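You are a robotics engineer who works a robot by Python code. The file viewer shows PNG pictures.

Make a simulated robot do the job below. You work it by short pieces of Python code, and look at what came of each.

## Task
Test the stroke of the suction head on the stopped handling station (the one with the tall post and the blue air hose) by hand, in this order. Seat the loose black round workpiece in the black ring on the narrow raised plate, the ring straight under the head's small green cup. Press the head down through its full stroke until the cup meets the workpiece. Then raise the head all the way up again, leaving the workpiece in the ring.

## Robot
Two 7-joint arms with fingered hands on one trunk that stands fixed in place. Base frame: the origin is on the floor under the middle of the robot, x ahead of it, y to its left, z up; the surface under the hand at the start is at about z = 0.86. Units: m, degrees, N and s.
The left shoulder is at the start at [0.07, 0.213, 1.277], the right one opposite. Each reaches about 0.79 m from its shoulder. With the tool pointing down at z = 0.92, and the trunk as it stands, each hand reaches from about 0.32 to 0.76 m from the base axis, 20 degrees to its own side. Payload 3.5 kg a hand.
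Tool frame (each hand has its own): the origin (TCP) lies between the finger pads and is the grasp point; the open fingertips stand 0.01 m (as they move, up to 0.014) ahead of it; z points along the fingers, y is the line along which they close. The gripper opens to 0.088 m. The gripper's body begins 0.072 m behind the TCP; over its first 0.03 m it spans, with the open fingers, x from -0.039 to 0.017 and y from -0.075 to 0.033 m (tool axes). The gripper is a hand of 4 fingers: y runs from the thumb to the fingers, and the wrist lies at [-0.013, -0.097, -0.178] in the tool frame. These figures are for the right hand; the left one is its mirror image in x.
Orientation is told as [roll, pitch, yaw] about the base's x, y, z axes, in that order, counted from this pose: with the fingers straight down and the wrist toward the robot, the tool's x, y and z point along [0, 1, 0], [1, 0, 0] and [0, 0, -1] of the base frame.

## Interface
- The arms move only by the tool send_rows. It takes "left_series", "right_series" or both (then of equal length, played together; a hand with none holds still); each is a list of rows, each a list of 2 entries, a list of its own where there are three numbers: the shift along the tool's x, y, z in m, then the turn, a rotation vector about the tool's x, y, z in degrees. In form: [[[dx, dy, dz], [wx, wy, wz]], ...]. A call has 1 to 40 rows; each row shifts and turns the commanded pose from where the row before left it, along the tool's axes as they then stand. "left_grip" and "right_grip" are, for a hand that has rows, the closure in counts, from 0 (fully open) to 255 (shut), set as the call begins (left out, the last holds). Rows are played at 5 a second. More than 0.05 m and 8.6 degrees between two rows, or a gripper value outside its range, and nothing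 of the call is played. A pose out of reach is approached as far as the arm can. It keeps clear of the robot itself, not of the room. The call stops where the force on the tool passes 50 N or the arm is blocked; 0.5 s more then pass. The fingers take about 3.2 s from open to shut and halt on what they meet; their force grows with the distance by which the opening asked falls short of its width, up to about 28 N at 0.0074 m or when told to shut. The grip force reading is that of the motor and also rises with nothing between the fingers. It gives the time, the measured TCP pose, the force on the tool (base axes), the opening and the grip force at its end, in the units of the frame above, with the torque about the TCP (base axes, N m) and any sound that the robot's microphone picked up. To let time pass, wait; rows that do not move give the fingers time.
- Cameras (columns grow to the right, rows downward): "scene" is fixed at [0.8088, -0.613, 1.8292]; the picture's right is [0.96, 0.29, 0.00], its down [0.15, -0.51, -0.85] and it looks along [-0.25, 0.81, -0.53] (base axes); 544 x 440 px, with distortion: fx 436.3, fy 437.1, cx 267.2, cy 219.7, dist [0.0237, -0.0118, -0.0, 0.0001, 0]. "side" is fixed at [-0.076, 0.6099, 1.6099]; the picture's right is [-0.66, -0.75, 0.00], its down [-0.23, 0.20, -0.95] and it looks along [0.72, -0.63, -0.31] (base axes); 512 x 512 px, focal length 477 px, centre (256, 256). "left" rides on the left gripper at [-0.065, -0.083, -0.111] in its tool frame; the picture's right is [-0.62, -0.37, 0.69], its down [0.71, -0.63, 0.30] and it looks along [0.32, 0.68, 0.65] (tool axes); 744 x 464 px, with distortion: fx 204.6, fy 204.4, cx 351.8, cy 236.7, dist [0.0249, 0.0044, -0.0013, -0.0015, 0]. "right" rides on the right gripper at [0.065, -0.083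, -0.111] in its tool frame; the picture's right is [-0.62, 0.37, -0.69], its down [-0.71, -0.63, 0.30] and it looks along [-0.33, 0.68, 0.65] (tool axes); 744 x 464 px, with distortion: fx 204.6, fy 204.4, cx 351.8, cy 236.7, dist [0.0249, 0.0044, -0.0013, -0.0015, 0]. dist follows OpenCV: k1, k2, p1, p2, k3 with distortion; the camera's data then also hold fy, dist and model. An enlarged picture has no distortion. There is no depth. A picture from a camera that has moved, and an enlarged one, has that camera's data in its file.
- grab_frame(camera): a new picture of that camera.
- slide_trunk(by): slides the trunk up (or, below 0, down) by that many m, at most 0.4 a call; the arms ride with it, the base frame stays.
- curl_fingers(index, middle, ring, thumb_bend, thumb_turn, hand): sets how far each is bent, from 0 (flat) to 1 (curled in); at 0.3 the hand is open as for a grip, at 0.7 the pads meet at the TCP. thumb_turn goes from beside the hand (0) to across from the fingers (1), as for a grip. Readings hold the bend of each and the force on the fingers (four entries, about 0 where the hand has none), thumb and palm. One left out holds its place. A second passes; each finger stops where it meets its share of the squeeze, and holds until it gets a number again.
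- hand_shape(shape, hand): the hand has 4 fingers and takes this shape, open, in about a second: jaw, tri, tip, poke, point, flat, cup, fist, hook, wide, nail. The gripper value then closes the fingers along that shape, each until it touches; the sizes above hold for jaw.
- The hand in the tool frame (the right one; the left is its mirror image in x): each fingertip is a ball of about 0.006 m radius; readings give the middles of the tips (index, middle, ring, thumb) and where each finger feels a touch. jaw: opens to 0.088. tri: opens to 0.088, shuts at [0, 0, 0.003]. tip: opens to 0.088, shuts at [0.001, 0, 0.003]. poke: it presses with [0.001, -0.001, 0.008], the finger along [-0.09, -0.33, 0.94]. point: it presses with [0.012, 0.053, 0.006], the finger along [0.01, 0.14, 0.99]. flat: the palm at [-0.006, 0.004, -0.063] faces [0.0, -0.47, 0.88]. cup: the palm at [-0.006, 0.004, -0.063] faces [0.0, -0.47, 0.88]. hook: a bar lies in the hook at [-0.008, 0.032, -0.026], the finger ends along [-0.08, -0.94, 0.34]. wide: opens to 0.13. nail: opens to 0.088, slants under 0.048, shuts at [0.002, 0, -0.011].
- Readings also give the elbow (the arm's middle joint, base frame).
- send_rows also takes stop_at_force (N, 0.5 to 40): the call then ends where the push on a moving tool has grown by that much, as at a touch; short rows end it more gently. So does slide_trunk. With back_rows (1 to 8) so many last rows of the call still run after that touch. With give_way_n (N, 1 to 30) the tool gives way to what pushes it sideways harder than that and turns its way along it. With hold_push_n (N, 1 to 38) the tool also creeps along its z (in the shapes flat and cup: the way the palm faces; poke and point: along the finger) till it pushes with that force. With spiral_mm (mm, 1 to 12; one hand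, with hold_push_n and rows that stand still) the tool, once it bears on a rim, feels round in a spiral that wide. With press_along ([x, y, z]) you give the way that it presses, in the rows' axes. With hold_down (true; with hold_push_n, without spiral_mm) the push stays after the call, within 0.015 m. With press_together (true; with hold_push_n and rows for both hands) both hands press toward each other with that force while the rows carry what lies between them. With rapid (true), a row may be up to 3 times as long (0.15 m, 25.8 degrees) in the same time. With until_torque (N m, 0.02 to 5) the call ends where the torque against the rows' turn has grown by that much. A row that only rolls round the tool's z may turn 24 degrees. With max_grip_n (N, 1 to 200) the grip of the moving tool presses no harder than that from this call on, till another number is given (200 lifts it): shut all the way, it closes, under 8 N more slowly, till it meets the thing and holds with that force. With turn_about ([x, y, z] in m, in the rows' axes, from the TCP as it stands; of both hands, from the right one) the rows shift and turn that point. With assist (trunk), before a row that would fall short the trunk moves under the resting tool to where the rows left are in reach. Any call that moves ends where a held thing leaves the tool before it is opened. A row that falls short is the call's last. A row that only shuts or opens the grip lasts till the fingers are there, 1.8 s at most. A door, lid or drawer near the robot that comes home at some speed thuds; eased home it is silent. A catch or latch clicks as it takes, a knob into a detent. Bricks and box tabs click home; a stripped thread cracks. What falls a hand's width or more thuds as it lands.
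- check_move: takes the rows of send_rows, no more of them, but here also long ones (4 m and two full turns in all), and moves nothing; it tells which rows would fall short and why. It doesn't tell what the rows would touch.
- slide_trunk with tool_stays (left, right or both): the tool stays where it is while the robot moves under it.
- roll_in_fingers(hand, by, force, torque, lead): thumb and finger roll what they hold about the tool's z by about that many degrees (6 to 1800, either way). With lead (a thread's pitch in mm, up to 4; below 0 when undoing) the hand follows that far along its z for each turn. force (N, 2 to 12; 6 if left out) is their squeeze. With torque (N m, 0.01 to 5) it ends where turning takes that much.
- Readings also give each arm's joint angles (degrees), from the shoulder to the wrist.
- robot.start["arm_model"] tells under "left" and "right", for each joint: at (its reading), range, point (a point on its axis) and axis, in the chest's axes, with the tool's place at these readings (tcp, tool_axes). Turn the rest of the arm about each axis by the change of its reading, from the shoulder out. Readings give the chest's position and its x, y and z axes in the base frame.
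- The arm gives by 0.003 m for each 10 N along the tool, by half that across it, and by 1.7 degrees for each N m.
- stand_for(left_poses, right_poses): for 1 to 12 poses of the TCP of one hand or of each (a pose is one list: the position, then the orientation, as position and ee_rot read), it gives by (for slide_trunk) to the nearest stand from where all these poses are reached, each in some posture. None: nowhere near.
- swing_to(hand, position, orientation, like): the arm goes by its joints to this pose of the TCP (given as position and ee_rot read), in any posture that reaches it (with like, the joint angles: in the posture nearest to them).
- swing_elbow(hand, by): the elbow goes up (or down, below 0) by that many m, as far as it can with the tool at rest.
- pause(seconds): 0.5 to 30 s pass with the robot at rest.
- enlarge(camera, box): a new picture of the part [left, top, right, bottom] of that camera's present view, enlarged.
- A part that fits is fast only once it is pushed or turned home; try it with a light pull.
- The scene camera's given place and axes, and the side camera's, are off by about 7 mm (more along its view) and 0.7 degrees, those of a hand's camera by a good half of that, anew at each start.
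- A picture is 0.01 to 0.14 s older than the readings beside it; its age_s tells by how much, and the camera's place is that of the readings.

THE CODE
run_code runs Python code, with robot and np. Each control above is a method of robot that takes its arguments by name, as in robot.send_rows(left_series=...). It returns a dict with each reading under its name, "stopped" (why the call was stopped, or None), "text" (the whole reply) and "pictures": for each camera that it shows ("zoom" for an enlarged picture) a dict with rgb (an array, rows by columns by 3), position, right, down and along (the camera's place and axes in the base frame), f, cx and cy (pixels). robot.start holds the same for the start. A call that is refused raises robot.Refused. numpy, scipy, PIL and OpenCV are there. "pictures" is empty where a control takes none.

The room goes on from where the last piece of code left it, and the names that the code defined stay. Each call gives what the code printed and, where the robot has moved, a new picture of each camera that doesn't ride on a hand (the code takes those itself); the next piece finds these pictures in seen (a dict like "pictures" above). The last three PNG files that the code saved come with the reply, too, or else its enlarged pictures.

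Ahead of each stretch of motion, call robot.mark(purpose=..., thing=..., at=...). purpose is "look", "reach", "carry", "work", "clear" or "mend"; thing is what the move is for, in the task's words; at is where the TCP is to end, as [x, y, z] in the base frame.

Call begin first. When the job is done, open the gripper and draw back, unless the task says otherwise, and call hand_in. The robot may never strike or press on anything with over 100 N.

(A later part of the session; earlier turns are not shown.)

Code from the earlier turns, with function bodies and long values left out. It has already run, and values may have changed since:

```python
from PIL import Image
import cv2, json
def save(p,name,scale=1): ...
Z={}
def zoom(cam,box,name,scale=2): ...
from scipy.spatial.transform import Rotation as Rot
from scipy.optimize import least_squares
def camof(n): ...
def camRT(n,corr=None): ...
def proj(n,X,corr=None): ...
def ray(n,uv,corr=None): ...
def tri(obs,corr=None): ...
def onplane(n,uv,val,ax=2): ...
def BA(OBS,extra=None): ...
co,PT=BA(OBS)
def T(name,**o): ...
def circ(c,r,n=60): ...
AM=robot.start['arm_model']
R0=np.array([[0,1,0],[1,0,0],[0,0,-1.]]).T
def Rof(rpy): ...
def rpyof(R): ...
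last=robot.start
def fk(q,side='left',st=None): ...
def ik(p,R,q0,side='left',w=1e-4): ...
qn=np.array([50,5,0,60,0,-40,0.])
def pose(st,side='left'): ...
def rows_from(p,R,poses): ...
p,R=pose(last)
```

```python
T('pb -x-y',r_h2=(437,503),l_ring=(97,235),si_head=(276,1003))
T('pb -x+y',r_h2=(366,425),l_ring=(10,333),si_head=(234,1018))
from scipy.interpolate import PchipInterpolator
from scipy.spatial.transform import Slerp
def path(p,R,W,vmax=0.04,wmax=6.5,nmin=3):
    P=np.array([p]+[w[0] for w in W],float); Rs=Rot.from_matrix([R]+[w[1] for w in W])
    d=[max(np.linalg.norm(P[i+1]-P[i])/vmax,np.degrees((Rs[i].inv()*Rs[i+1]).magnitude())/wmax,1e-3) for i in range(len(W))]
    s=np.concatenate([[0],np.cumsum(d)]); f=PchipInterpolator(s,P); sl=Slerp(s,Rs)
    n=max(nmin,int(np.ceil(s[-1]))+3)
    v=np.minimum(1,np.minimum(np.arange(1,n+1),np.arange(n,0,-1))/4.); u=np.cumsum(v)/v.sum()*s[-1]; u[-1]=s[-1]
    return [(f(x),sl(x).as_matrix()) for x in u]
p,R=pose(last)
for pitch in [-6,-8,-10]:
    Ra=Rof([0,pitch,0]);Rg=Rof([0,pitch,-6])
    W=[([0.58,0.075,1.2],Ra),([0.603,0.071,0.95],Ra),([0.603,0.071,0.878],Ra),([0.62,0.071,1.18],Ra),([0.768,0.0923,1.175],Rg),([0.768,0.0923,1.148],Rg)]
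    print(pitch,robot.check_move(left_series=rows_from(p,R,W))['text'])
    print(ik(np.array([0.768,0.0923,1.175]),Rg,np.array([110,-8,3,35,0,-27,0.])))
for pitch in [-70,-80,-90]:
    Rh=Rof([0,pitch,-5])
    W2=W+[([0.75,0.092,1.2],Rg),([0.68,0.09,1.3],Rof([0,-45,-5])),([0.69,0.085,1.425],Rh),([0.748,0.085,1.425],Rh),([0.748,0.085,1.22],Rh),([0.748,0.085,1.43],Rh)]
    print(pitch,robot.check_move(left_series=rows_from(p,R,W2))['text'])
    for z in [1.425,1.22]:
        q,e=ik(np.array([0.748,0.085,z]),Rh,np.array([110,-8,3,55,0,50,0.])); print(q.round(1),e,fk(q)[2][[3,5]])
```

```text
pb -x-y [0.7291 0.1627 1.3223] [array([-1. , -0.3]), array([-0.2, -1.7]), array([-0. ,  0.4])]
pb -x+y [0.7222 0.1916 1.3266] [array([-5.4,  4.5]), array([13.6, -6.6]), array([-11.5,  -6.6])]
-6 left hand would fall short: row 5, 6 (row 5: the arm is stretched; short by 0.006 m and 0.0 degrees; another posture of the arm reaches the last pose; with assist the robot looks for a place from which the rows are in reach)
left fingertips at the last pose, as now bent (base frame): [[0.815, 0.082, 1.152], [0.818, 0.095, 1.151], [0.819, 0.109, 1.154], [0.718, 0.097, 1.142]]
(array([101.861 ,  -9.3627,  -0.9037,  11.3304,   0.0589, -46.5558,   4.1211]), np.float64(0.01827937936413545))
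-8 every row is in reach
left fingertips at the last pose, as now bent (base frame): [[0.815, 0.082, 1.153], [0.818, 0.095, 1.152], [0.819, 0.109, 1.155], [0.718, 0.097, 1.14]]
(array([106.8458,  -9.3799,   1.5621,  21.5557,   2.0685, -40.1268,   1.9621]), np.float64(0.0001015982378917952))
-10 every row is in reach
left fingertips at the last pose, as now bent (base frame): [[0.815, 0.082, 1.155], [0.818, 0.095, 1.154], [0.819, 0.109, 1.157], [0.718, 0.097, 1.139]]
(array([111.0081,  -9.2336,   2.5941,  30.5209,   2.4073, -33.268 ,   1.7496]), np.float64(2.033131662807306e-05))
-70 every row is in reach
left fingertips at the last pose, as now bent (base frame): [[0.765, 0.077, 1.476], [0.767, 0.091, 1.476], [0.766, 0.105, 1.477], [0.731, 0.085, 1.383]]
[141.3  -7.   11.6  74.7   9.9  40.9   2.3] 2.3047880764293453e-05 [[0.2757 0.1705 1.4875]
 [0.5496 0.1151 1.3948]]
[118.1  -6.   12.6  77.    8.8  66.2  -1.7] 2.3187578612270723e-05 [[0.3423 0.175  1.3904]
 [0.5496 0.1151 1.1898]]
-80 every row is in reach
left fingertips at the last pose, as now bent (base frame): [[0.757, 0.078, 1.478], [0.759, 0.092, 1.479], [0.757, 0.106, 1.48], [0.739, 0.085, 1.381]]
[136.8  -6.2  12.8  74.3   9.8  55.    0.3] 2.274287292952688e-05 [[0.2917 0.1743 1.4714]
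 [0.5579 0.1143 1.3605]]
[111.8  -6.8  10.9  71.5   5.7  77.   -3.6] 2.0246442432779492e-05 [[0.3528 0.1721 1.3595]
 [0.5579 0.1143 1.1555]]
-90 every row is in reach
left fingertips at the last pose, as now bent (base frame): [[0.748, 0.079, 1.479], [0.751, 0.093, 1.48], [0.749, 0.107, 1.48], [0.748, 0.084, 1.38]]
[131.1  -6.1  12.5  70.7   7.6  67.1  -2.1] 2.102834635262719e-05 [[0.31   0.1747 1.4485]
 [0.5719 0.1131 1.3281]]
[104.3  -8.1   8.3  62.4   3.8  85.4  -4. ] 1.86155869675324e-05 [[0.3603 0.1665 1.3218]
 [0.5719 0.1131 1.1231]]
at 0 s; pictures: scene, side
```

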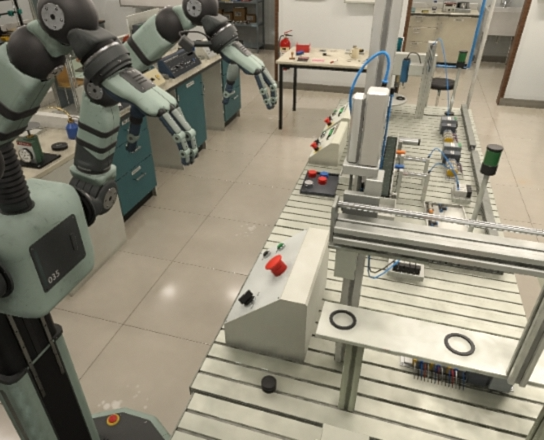

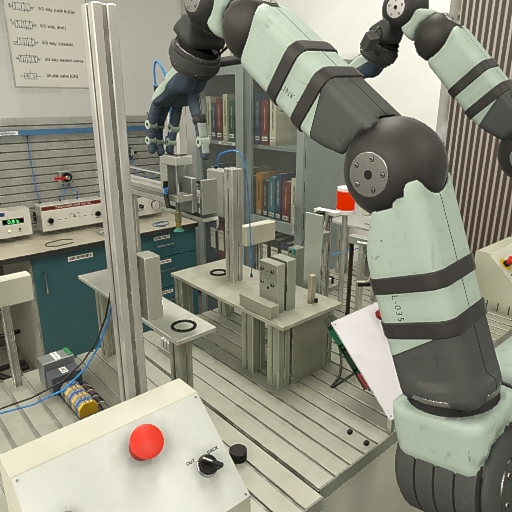

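```python
def show(r,side='left'):
    print('stopped:',r['stopped'],'t',r['time_s'])
    for k in r:
        if k.startswith(side) or k in('chest position',) or 'sound' in k: print(' ',k,r[k])
def go(W,vmax=0.04,wmax=6.5,nmin=3,**kw):
    global last,CMD
    ps=path(CMD[0],CMD[1],W,vmax,wmax,nmin); rows=rows_from(CMD[0],CMD[1],ps)
    c=robot.check_move(left_series=rows)['text']
    assert c.startswith('every row'),c
    last=robot.send_rows(left_series=rows,**kw)
    CMD=ps[-1] if last['stopped'] is None else pose(last)
    print(len(rows),'rows'); show(last); return last
robot.mark(purpose='reach',thing='loose black round workpiece',at=[0.602,0.070,0.881])
last=robot.hand_shape(shape='tri',hand='left'); print(last['left_fingertips'],last['left_bend'])
CMD=pose(last)
Ra=Rof([0,-10,0])
go([([0.575,0.085,1.2],Ra),([0.602,0.070,0.925],Ra)],left_grip=65)
```

```text
[[-0.0067, 0.0488, 0.0024], [0.0065, 0.0501, 0.0025], [0.021, -0.0068, -0.0425], [0.0006, -0.0502, 0.0012]] [0.31, 0.3, 0.92, 0.3, 0.97]
20 rows
stopped: None t 6.1
  left_position [0.6043, 0.0709, 0.9238]
  left_ee_rot [0.3, -10.1, 0.1]
  left_contact_force [0.6, 0.3, 1.7]
  left_torque [0.0, -0.03, 0.0]
  left_finger_gap 0.0638
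  left_finger_force 0.1
  left_shape tri
  left_bend [0.4, 0.4, 0.95, 0.42, 0.99]
  left_finger forces [0.0, 0.0, 0.0, 0.0, 0.0, 0.0]
  left_fingertips [[-0.0069, 0.0384, 0.0024], [0.0079, 0.0382, 0.0032], [0.0209, -0.0055, -0.0459], [-0.0005, -0.0386, 0.0023]]
  left_joint angles [107.2, -7.8, 20.9, 86.2, 24.8, 26.3, 7.1]
  left_elbow [0.3512, 0.1624, 1.3355]
  left joints allow a turn about the tool's z of [110.0, -60.0]
  chest position [0.0043, 0.0009, 1.2772]
at 6 s; pictures: scene, side
```

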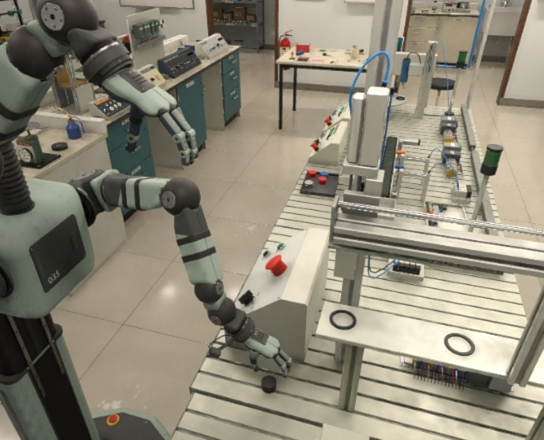

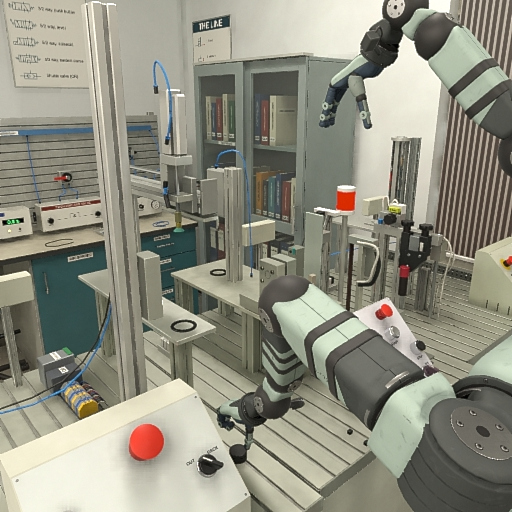

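```python
from PIL import ImageDraw
def tips(st=None,side='left'):
    st=st or last; p,R=pose(st,side); return p+np.array(st[side+'_fingertips'])@R.T
def overlay(n,curves=[],balls=[],r=0.006):
    z=Z[n]; save(z,n+'.png',z['scale']); im=Image.open(n+'.png').convert('RGB'); d=ImageDraw.Draw(im)
    for c in curves: d.line([tuple(u) for u in proj(n,np.array(c))],fill=(255,255,0),width=1)
    R,t=camRT(n)
    for b in balls:
        u=proj(n,b); rr=r*z['f']*z['scale']/((b-t)@R[:,2]); d.ellipse([u[0]-rr,u[1]-rr,u[0]+rr,u[1]+rr],outline=(255,0,0))
    im.save(n+'.png')
wp=PT['wp']; cv=[circ(wp,0.02),circ(wp-[0,0,.025],.02)]
zoom('scene',[235,335,315,400],'sc_a'); overlay('sc_a',cv,tips())
zoom('side',[200,395,275,470],'si_a'); overlay('si_a',cv,tips())
zoom('left',[300,190,540,390],'l_a'); overlay('l_a',cv,tips())
print(tips())
```

```text
sc_a (442, 544, 3) 2971.8 218.7 -781.3
si_a (512, 512, 3) 3256.9 382.3 -948.9
l_a (462, 744, 3) 477.7 216.9 108.5
[[0.6425 0.0641 0.9281]
 [0.6424 0.0789 0.9274]
 [0.5908 0.0915 0.9681]
 [0.5667 0.0703 0.9148]]
at 6 s; pictures: sc_a.png, si_a.png, l_a.png
```

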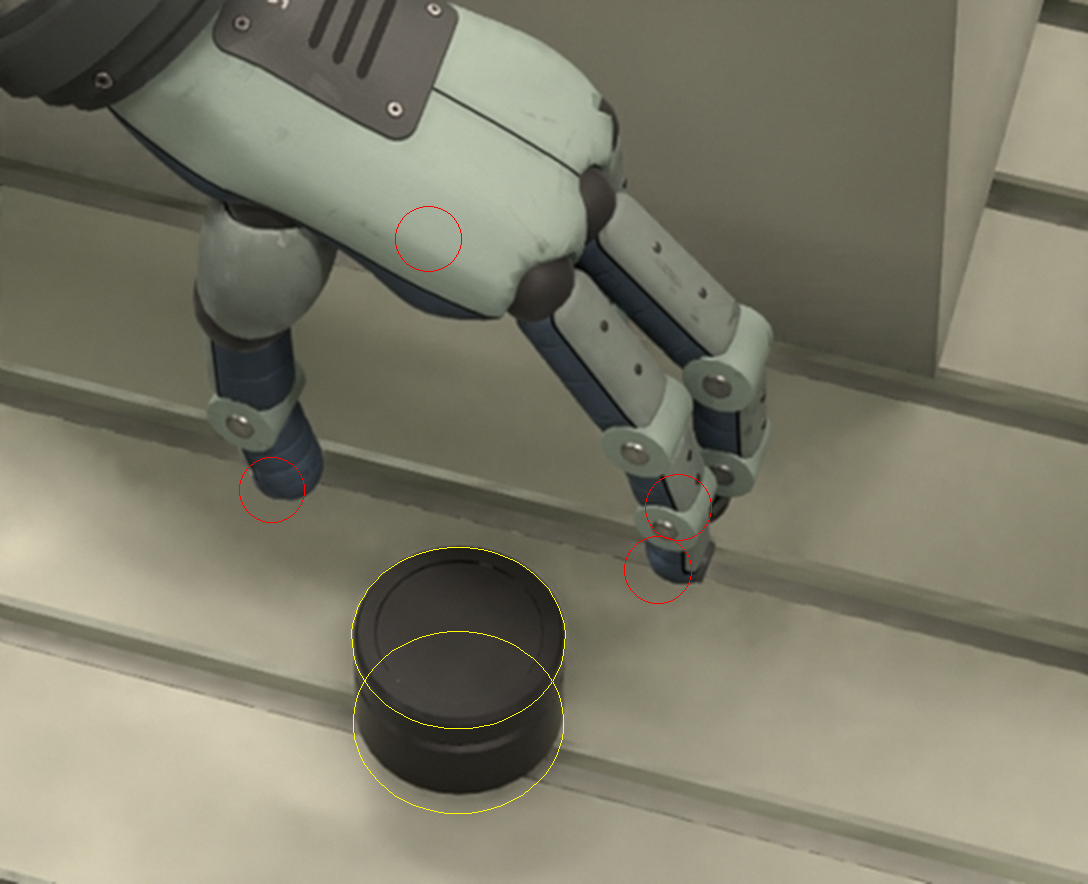

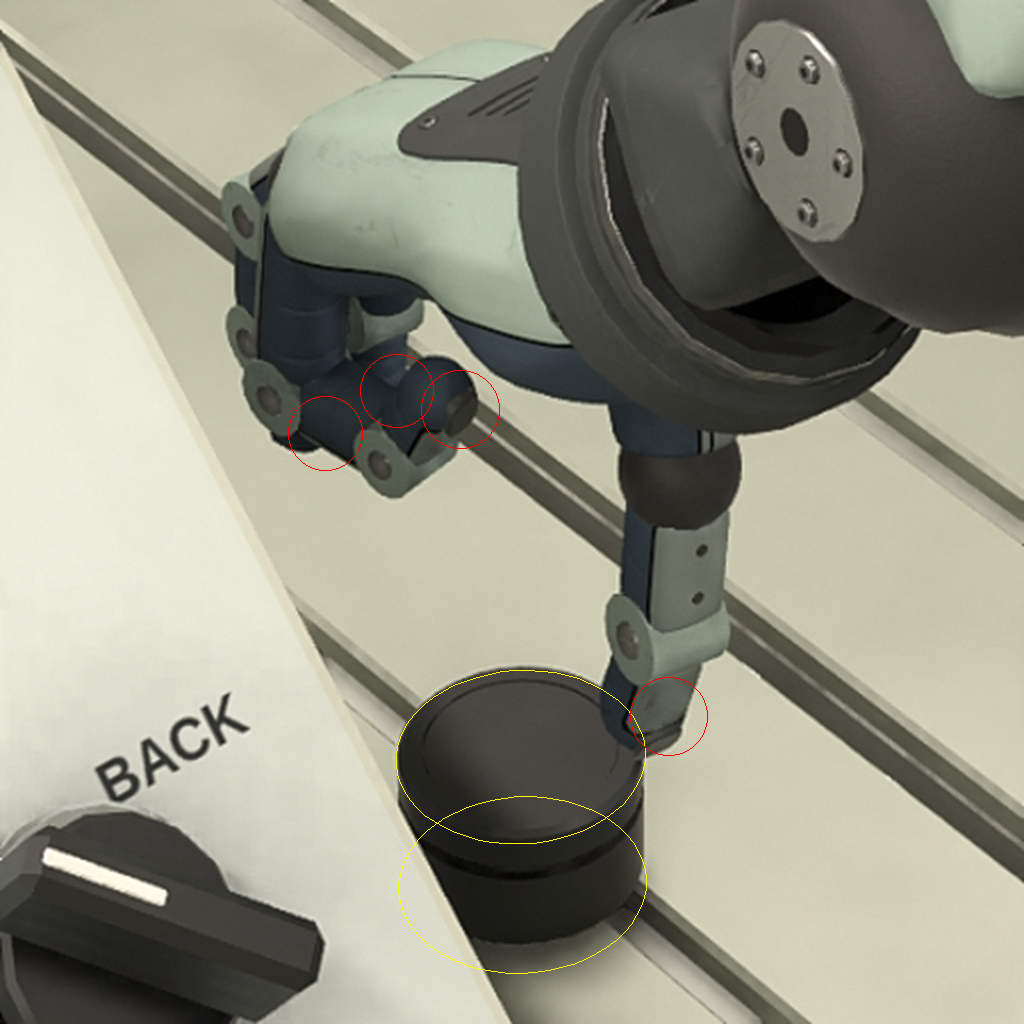

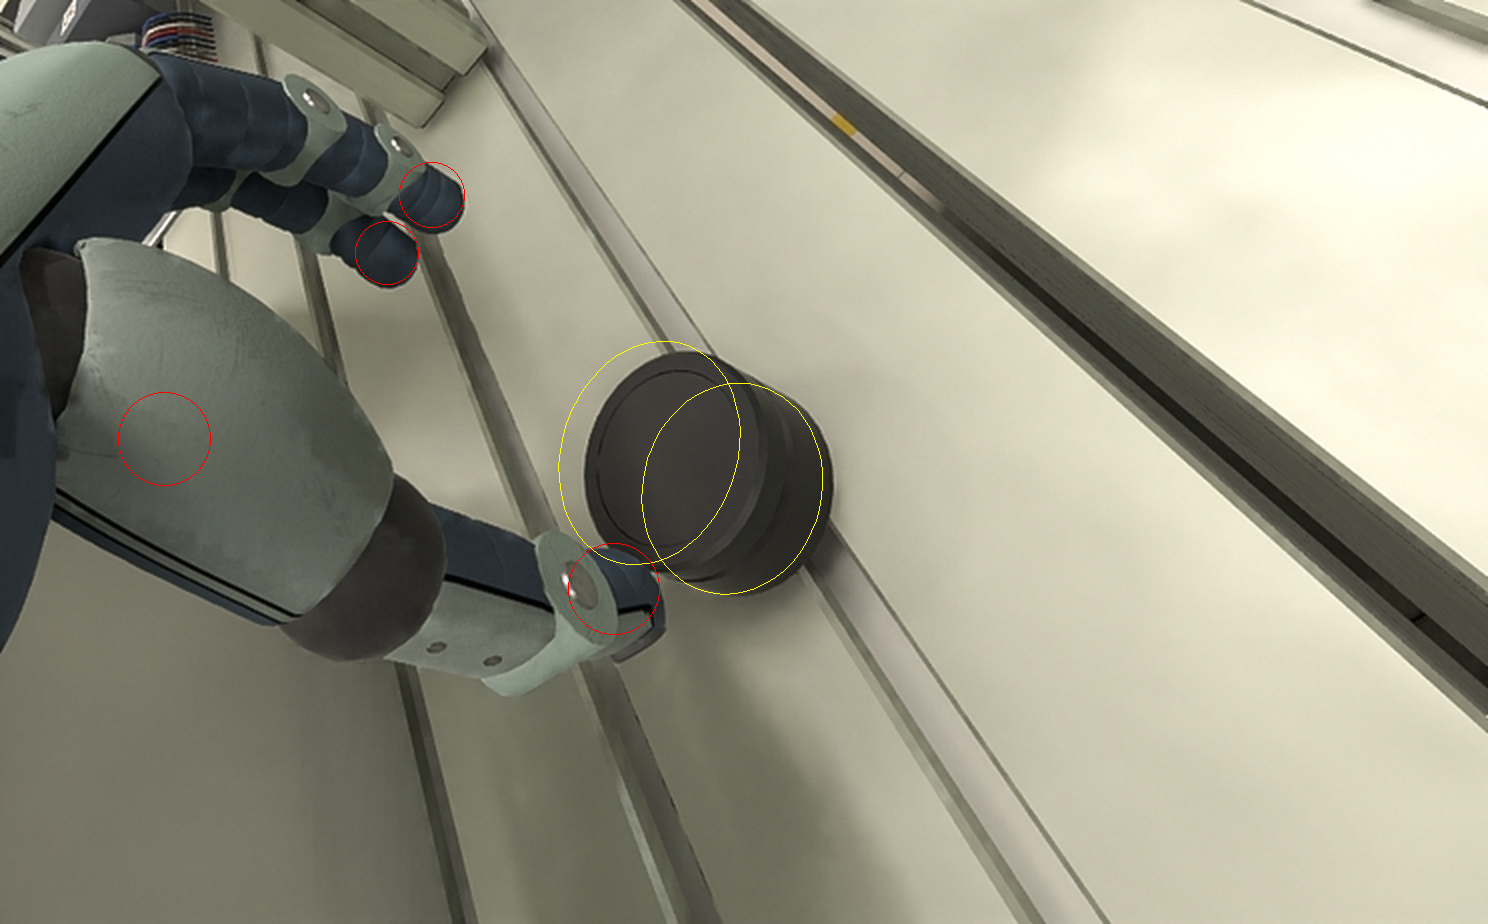

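```python
tp=tips()
print(T('thumb',sc_a=(290,466),si_a=(641,712))-tp[3])
def f(d):
    return np.concatenate([proj('sc_a',tp[3]+d)-(290,466),proj('sc_a',tp[0]+d)-(680,550),proj('si_a',tp[3]+d)-(641,712),proj('si_a',tp[2]+d)-(437,395)])
s=least_squares(f,np.zeros(3),x_scale=.001); print(s.x,s.fun)
# silhouette fit of the workpiece
def contour(n,seed,thr=95):
    g=cv2.cvtColor(np.asarray(Z[n]['rgb']).astype(np.uint8),cv2.COLOR_RGB2GRAY); sc=Z[n]['scale']
    g=cv2.resize(g,None,fx=sc,fy=sc,interpolation=cv2.INTER_CUBIC)
    m=(g<thr).astype(np.uint8); m=cv2.morphologyEx(m,cv2.MORPH_OPEN,cv2.getStructuringElement(cv2.MORPH_ELLIPSE,(41,41)))
    cs,_=cv2.findContours(m,cv2.RETR_EXTERNAL,cv2.CHAIN_APPROX_NONE)
    c=[c for c in cs if cv2.pointPolygonTest(c,seed,False)>0][0]; return c[::4,0,:].astype(float)+.5
def sil(n,pts,top,r,h,ax=(0,0,1)):
    ax=np.array(ax,float); ax/=np.linalg.norm(ax); Rr=Rot.align_vectors([ax],[[0,0,1]])[0].as_matrix()
    M=np.vstack([circ([0,0,0],r-.001,90),circ([0,0,-.001],r,90),circ([0,0,-h+.001],r,90),circ([0,0,-h],r-.001,90)])@Rr.T+top
    from scipy.spatial import ConvexHull
    E=ConvexHull(proj(n,M)).equations; return (pts@E[:,:2].T+E[:,2]).max(1)
cs={'sc_wp':contour('sc_wp',(540,450),85),'si_wp':contour('si_wp',(510,500),90)}
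s=least_squares(lambda x:np.concatenate([sil(n,c,x[:3],x[3],x[4]) for n,c in cs.items()]),[*wp,.02,.02],x_scale=.001,loss='cauchy'); print(s.x)
rw,hw=s.x[3:]
c=contour('l_a',(720,470),95); c=c[(c[:,0]>580)&((c[:,1]<530)|(c[:,0]>690))&(c[:,1]>330)]
s2=least_squares(lambda x:sil('l_a',c,x,rw,hw),wp,x_scale=.001,loss='cauchy'); print('in hand cam',s2.x,np.abs(s2.fun).mean())
```

```text
thumb [0.5686 0.0747 0.9169] [array([-1.1,  0.6]), array([-1.4, -0.5])]
[0.0019 0.0043 0.0022]
[0.0023 0.0036 0.0024] [-0.355   3.4453 -4.2387 -1.3212  0.7093 -5.5092 -4.6745  4.0078]
[0.6028 0.0712 0.8869 0.0195 0.0233]
in hand cam [0.6007 0.0696 0.8819] 4.589685532098532
at 6 s; pictures: none, as the robot has not moved
```

```python
d=np.array([0.600,0.068,0.8785])-pose(last)[0]
go([(CMD[0]+d,Ra)],vmax=0.02,stop_at_force=8)
if last['stopped'] is None:
    last=robot.send_rows(left_series=[[[0,0,0],[0,0,0]]],left_grip=255,max_grip_n=10); show(last)
wp=np.array([0.6028,0.0712,0.8869]); cv=[circ(wp,0.0195),circ(wp-[0,0,.0225],.0195)]
OFF=np.array([0.0023,0.0036,0.0024])
zoom('scene',[240,355,300,403],'sc_b'); overlay('sc_b',cv,tips()+OFF)
zoom('side',[208,415,268,475],'si_b'); overlay('si_b',cv,tips()+OFF)
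zoom('left',[280,190,460,340],'l_b'); overlay('l_b',[],tips())
```

```text
6 rows
stopped: None t 8.5
  left_position [0.5984, 0.0678, 0.8783]
  left_ee_rot [0.3, -10.1, 0.0]
  left_contact_force [0.0, 0.1, 0.5]
  left_torque [0.03, 0.0, 0.0]
  left_finger_gap 0.0638
  left_finger_force 0.0
  left_shape tri
  left_bend [0.4, 0.4, 0.95, 0.42, 0.99]
  left_finger forces [0.0, 0.1, 0.1, 0.1, 0.0, 0.1]
  left_fingertips [[-0.0069, 0.0384, 0.0024], [0.0079, 0.0382, 0.0032], [0.0209, -0.0055, -0.0459], [-0.0005, -0.0386, 0.0023]]
  left_joint angles [99.3, -9.5, 19.3, 80.5, 24.3, 28.8, 7.1]
  left_elbow [0.3574, 0.1528, 1.2985]
  left joints allow a turn about the tool's z of [90.0, -60.0]
  chest position [0.0043, 0.0009, 1.2772]
stopped: None t 10.6
  left_position [0.5984, 0.0682, 0.8785]
  left_ee_rot [0.3, -10.1, 0.1]
  left_contact_force [-0.5, 0.7, 0.3]
  left_mean force [-0.03, 0.0, 0.4]
  left_torque [0.01, 0.03, 0.01]
  left_finger_gap 0.0337
  left_finger_force 7.1
  left_shape tri
  left_bend [0.54, 0.54, 0.98, 0.53, 1.0]
  left_finger forces [3.0, 3.8, 0.0, 0.0, 6.3, 0.0]
  left_fingertips [[-0.0076, 0.0229, 0.0038], [0.007, 0.0227, 0.0037], [0.0211, -0.0064, -0.0496], [0.0, -0.0239, 0.0014]]
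  left_touch [[-0.0058, 0.0189, 0.0027], [0.0058, 0.0195, 0.0024], None, [0.0, -0.0203, 0.0028]]
  left_joint angles [99.3, -9.4, 19.3, 80.6, 24.3, 28.8, 7.1]
  left_elbow [0.3574, 0.1528, 1.2985]
  left joints allow a turn about the tool's z of [90.0, -60.0]
  chest position [0.0042, 0.0008, 1.2772]
sc_b (442, 544, 3) 3969.2 246.5 -1221.4
si_b (512, 512, 3) 4071.1 409.6 -1356.8
l_b (462, 744, 3) 631.8 316.0 144.1
at 11 s; pictures: scene, side, sc_b.png, si_b.png, l_b.png
```

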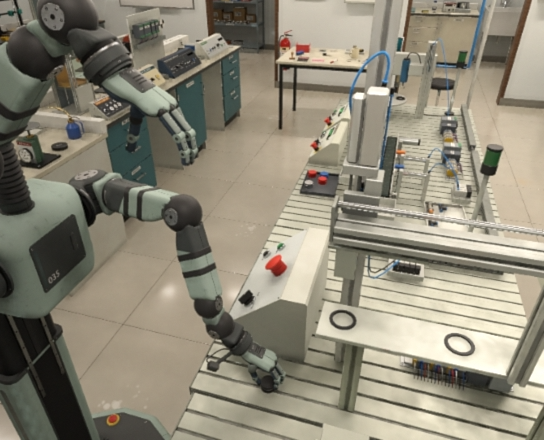

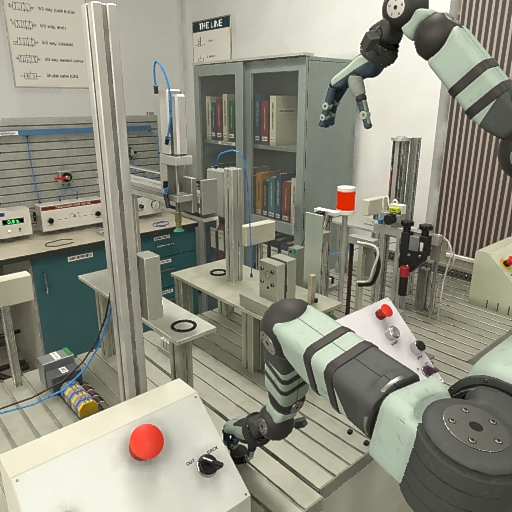

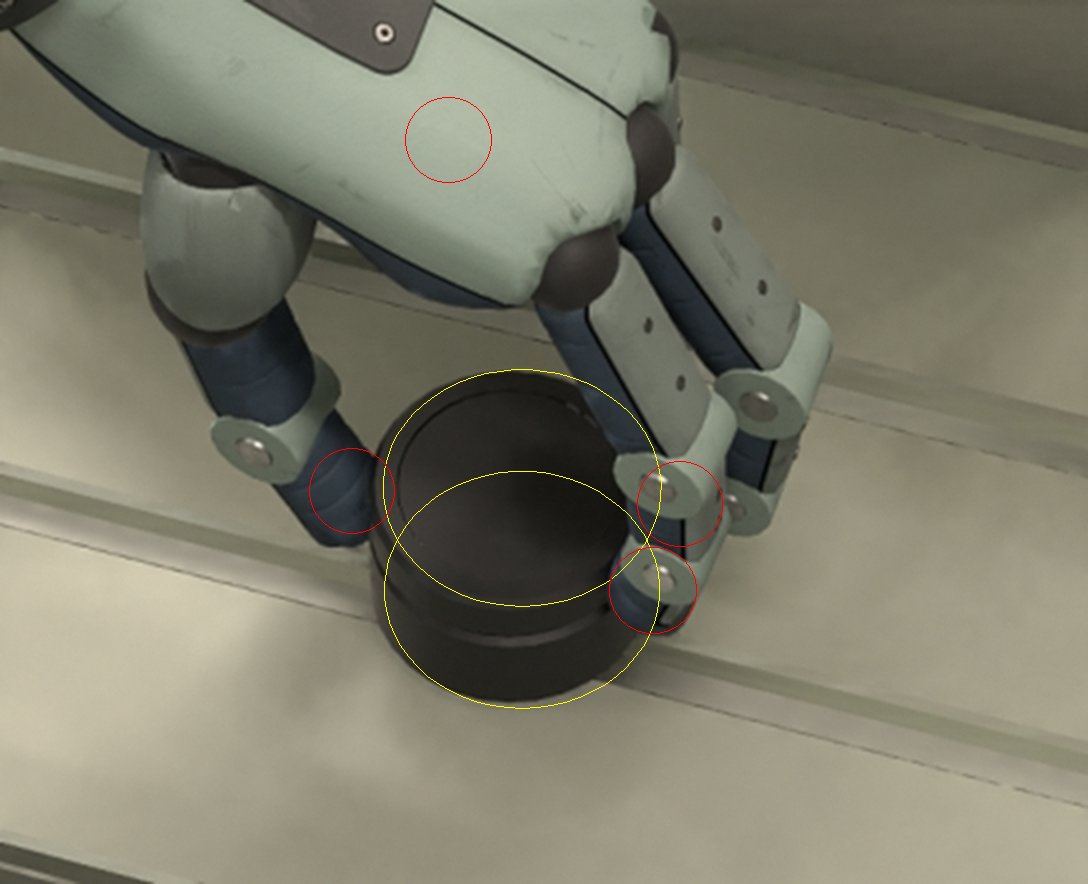

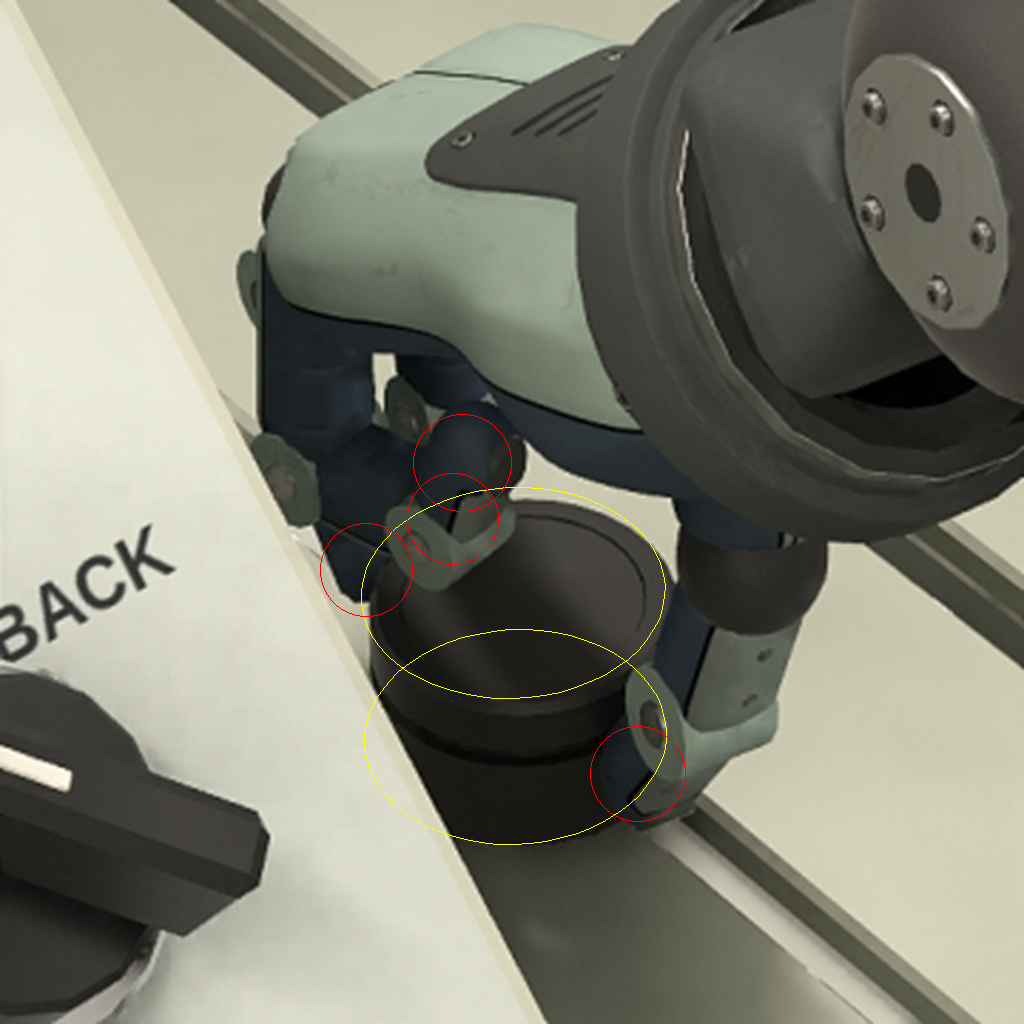

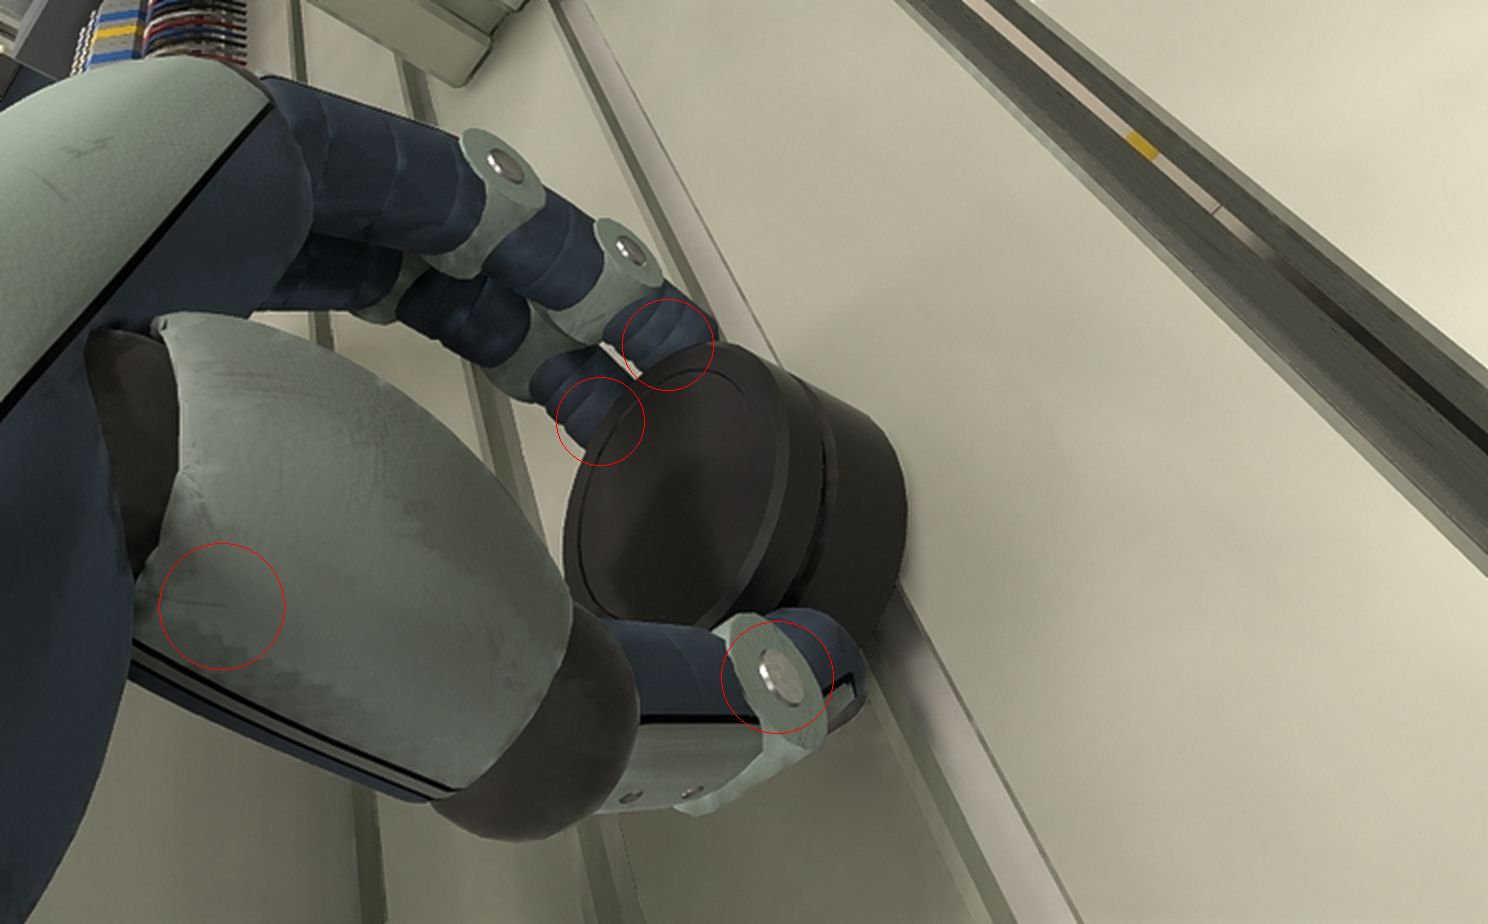

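```python
Rg=Rof([0,-10,-6]); G=CMD[0].copy(); print(G)
H=G+[0.1644,0.0208,0.2655+0.015]
robot.mark(purpose='carry',thing='black round workpiece to the black ring',at=list(map(float,H-[0,0,.015])))
go([(G+[0,0,.05],Ra),([0.615,0.072,1.10],Rof([0,-10,-2])),([0.655,0.078,1.168],Rof([0,-10,-4])),([0.72,0.085,1.178],Rg),(H,Rg)],vmax=0.03)
rg=PT['ring']; cv=[circ(rg,0.0222)]
zoom('scene',[312,282,374,336],'sc_c'); overlay('sc_c',cv)
zoom('side',[155,285,212,342],'si_c'); overlay('si_c',cv)
zoom('left',[300,200,480,350],'l_c')
```

```text
[0.5977 0.0671 0.8797]
17 rows
stopped: None t 15.3
  left_position [0.7623, 0.0847, 1.1598]
  left_ee_rot [0.0, -10.0, -6.0]
  left_contact_force [1.0, 0.5, -0.2]
  left_torque [0.01, -0.01, 0.02]
  left_finger_gap 0.0343
  left_finger_force 7.1
  left_shape tri
  left_bend [0.55, 0.55, 1.0, 0.52, 1.0]
  left_finger forces [2.9, 3.8, 0.1, 0.0, 6.6, 0.1]
  left_fingertips [[-0.0088, 0.0223, 0.0032], [0.0067, 0.0237, 0.0032], [0.0211, -0.005, -0.0553], [-0.0002, -0.025, 0.0017]]
  left_touch [[-0.0075, 0.0178, 0.0033], [0.0055, 0.0191, 0.0035], None, [-0.0001, -0.0213, 0.0033]]
  left_joint angles [113.0, -6.6, 19.3, 37.8, 17.6, -25.6, -14.1]
  left_elbow [0.3477, 0.1682, 1.3662]
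  left joints allow a turn about the tool's z of [20.0, -20.0]
  chest position [0.0047, 0.001, 1.2773]
sc_c (442, 544, 3) 3580.6 -349.0 -509.5
si_c (512, 512, 3) 4285.4 907.2 -260.5
l_c (462, 744, 3) 632.5 255.0 113.2
at 15 s; pictures: scene, side, sc_c.png, si_c.png, l_c.png
```

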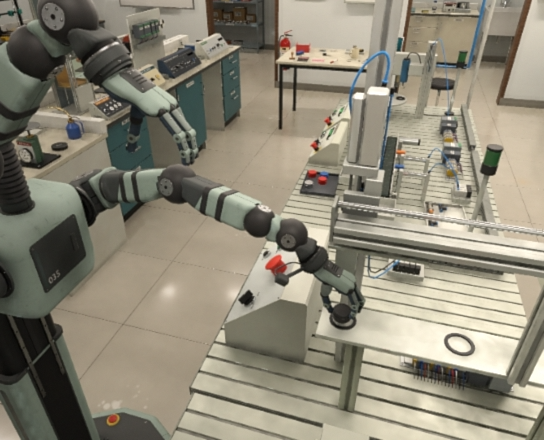

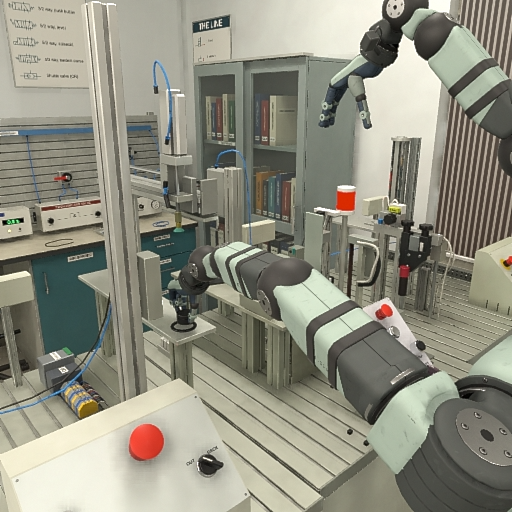

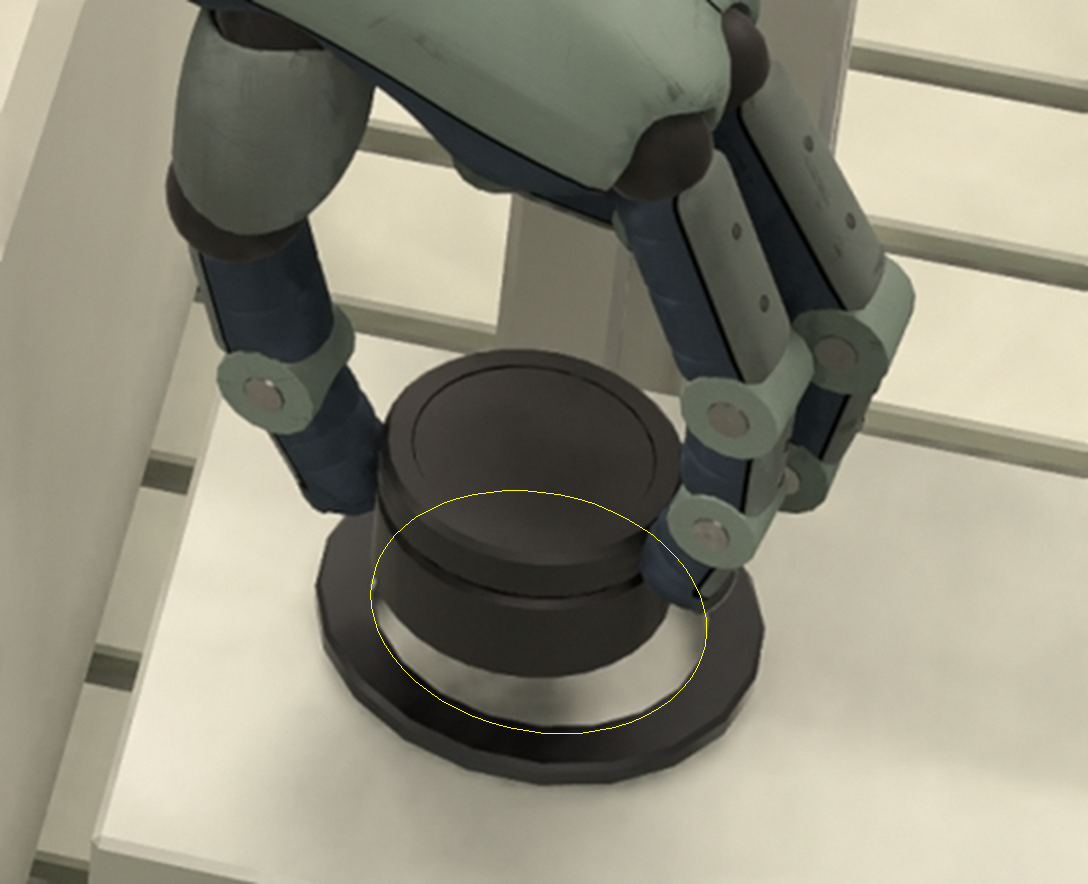

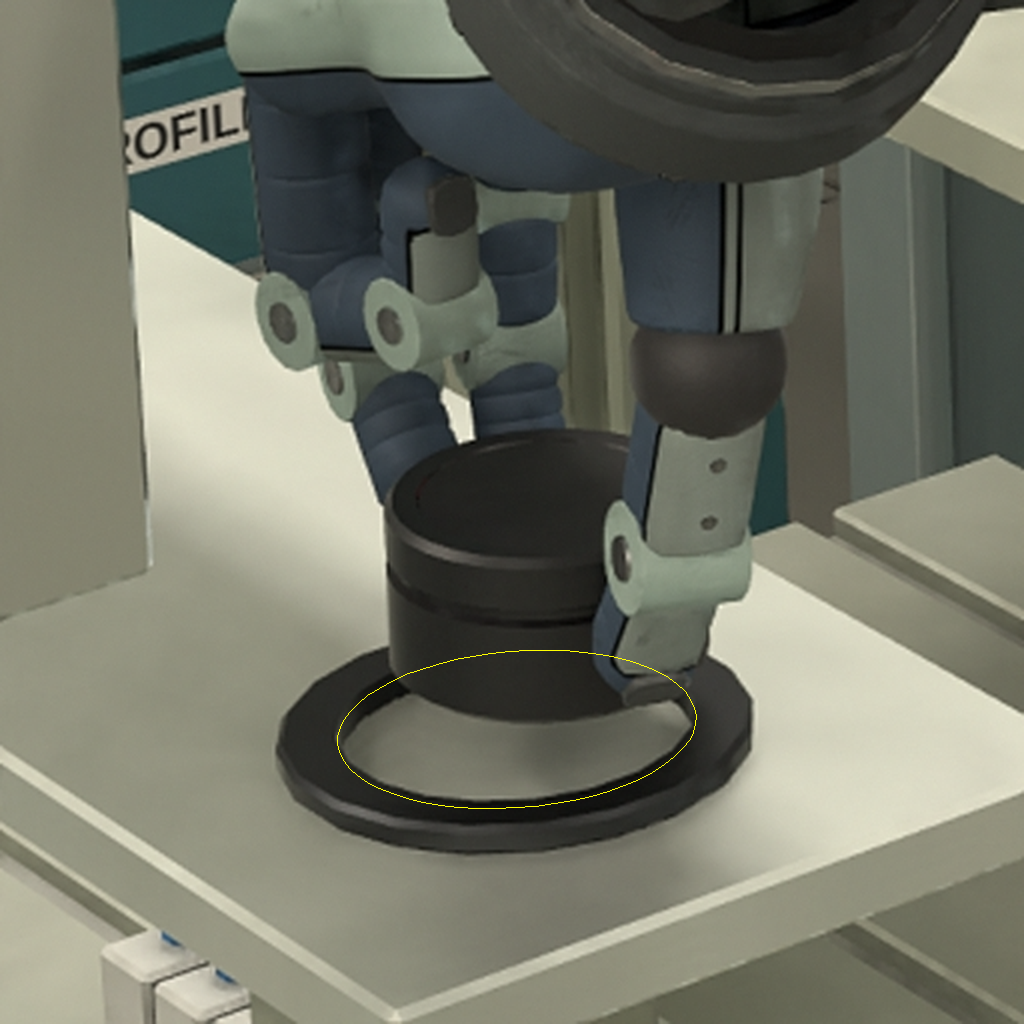

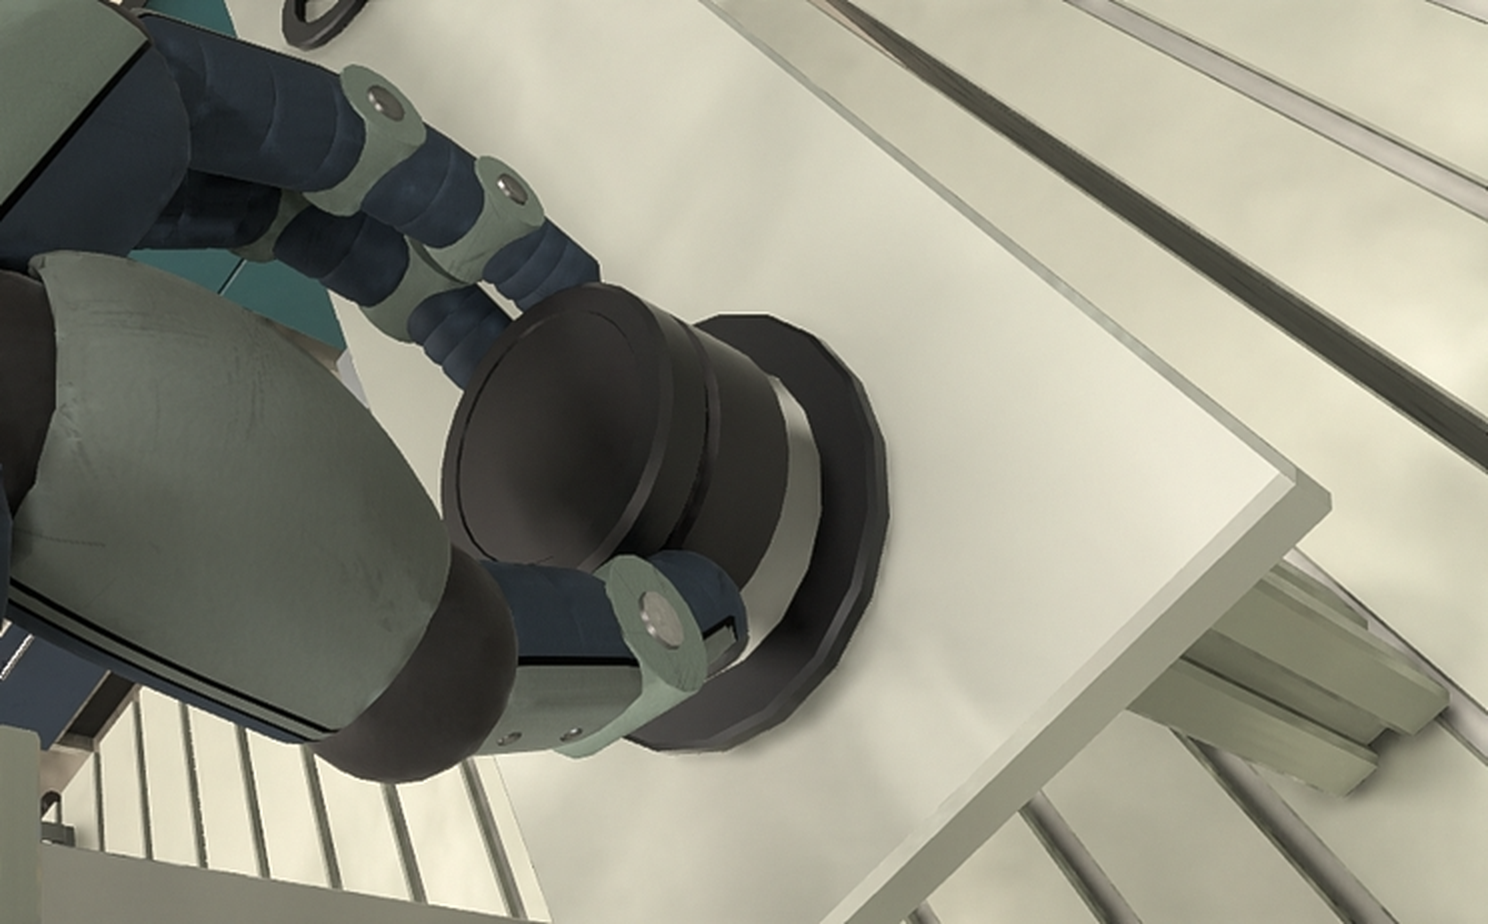

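```python
pw={'sc_c':np.array([(520,349),(450,360),(405,388),(384,425),(600,366),(660,408),(545,677),(470,665),(420,638),(385,598),(610,664),(655,631),(669,604)],float),
    'si_c':np.array([(560,429),(470,440),(405,468),(385,510),(388,600),(390,660),(420,698),(480,717),(540,722),(600,717),(708,640)],float)}
s=least_squares(lambda x:np.concatenate([sil(n,c,x[:3],x[3],x[4]) for n,c in pw.items()]),[.763,.089,1.167,.0197,.0225],x_scale=.001); print(s.x,s.fun.round(1)); w=s.x
pr={'sc_c':np.array([(316,588),(764,632),(570,786),(420,745),(700,745),(340,670),(750,690)],float),
    'si_c':np.array([(277,752),(753,720),(490,853),(340,828),(660,823),(320,683),(730,675)],float),
    'sc_rg':np.array([(265,398),(816,452),(500,231),(580,642),(330,283),(755,325),(765,580),(370,585)],float)}
s=least_squares(lambda x:np.concatenate([sil(n,c,x[:3],x[3],.004) for n,c in pr.items()]),[*rg,.03],x_scale=.001); print(s.x,s.fun.round(1)); rg=s.x[:3]
print('corr',rg[:2]-w[:2],'bottom above plate',w[2]-w[4]-(rg[2]-.004))
```

```text
[0.7627 0.0885 1.1657 0.0196 0.0227] [-0.9 -0.5  0.5  1.7 -0.2 -0.6 -0.   0.7  0.4 -0.7 -0.2 -0.1  0.3 -1.3  0.   3.1 -2.2 -0.1  1.3  0.5 -1.7 -0.5  1.5 -1.3]
[0.7655 0.0926 1.1344 0.0296] [ 0.2  0.3  1.6 -0.8 -4.1 -2.6 -2.6 -1.5  0.1 -1.4 -1.   1.3 -1.9 -2.   0.6  1.8  0.5  0.4 -0.6  3.6  2.3  3.6]
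corr [0.0028 0.0041] bottom above plate 0.012567842035099641
at 15 s; pictures: none, as the robot has not moved
```

```python
c=CMD[0]+[0.0028,0.0041,0]
go([(c-[0,0,.004],Rg),(c-[0,0,.0135],Rg)],vmax=0.005,stop_at_force=4)
cv=[circ(rg+[0,0,-.004+.0226],0.0196),circ(rg+[0,0,-.004],0.0196)]
zoom('scene',[312,282,374,336],'sc_c'); overlay('sc_c',cv)
zoom('side',[155,285,212,342],'si_c'); overlay('si_c',cv)
zoom('left',[300,200,480,350],'l_c')
```

```text
7 rows
stopped: None t 17.2
  left_position [0.7635, 0.0907, 1.1479]
  left_ee_rot [0.1, -10.1, -6.0]
  left_contact_force [0.3, -0.7, 2.7]
  left_torque [0.0, 0.03, -0.01]
  left_finger_gap 0.0335
  left_finger_force 9.6
  left_shape tri
  left_bend [0.55, 0.55, 1.0, 0.55, 1.0]
  left_finger forces [4.3, 4.0, 0.0, 0.0, 7.9, 0.1]
  left_fingertips [[-0.007, 0.0232, 0.0025], [0.0081, 0.0225, 0.0023], [0.0211, -0.005, -0.0553], [-0.0008, -0.024, 0.0034]]
  left_touch [[-0.0072, 0.0194, 0.0026], [0.0067, 0.0188, 0.0029], None, [0.0006, -0.0197, 0.0027]]
  left_joint angles [111.6, -6.0, 19.0, 37.4, 16.8, -24.8, -14.4]
  left_elbow [0.3521, 0.1772, 1.3602]
  left joints allow a turn about the tool's z of [20.0, -20.0]
  chest position [0.004, 0.0008, 1.2774]
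sc_c (442, 544, 3) 3580.6 -349.0 -509.5
si_c (512, 512, 3) 4285.4 907.2 -260.5
l_c (462, 744, 3) 632.5 255.0 113.2
at 17 s; pictures: scene, side, sc_c.png, si_c.png, l_c.png
```

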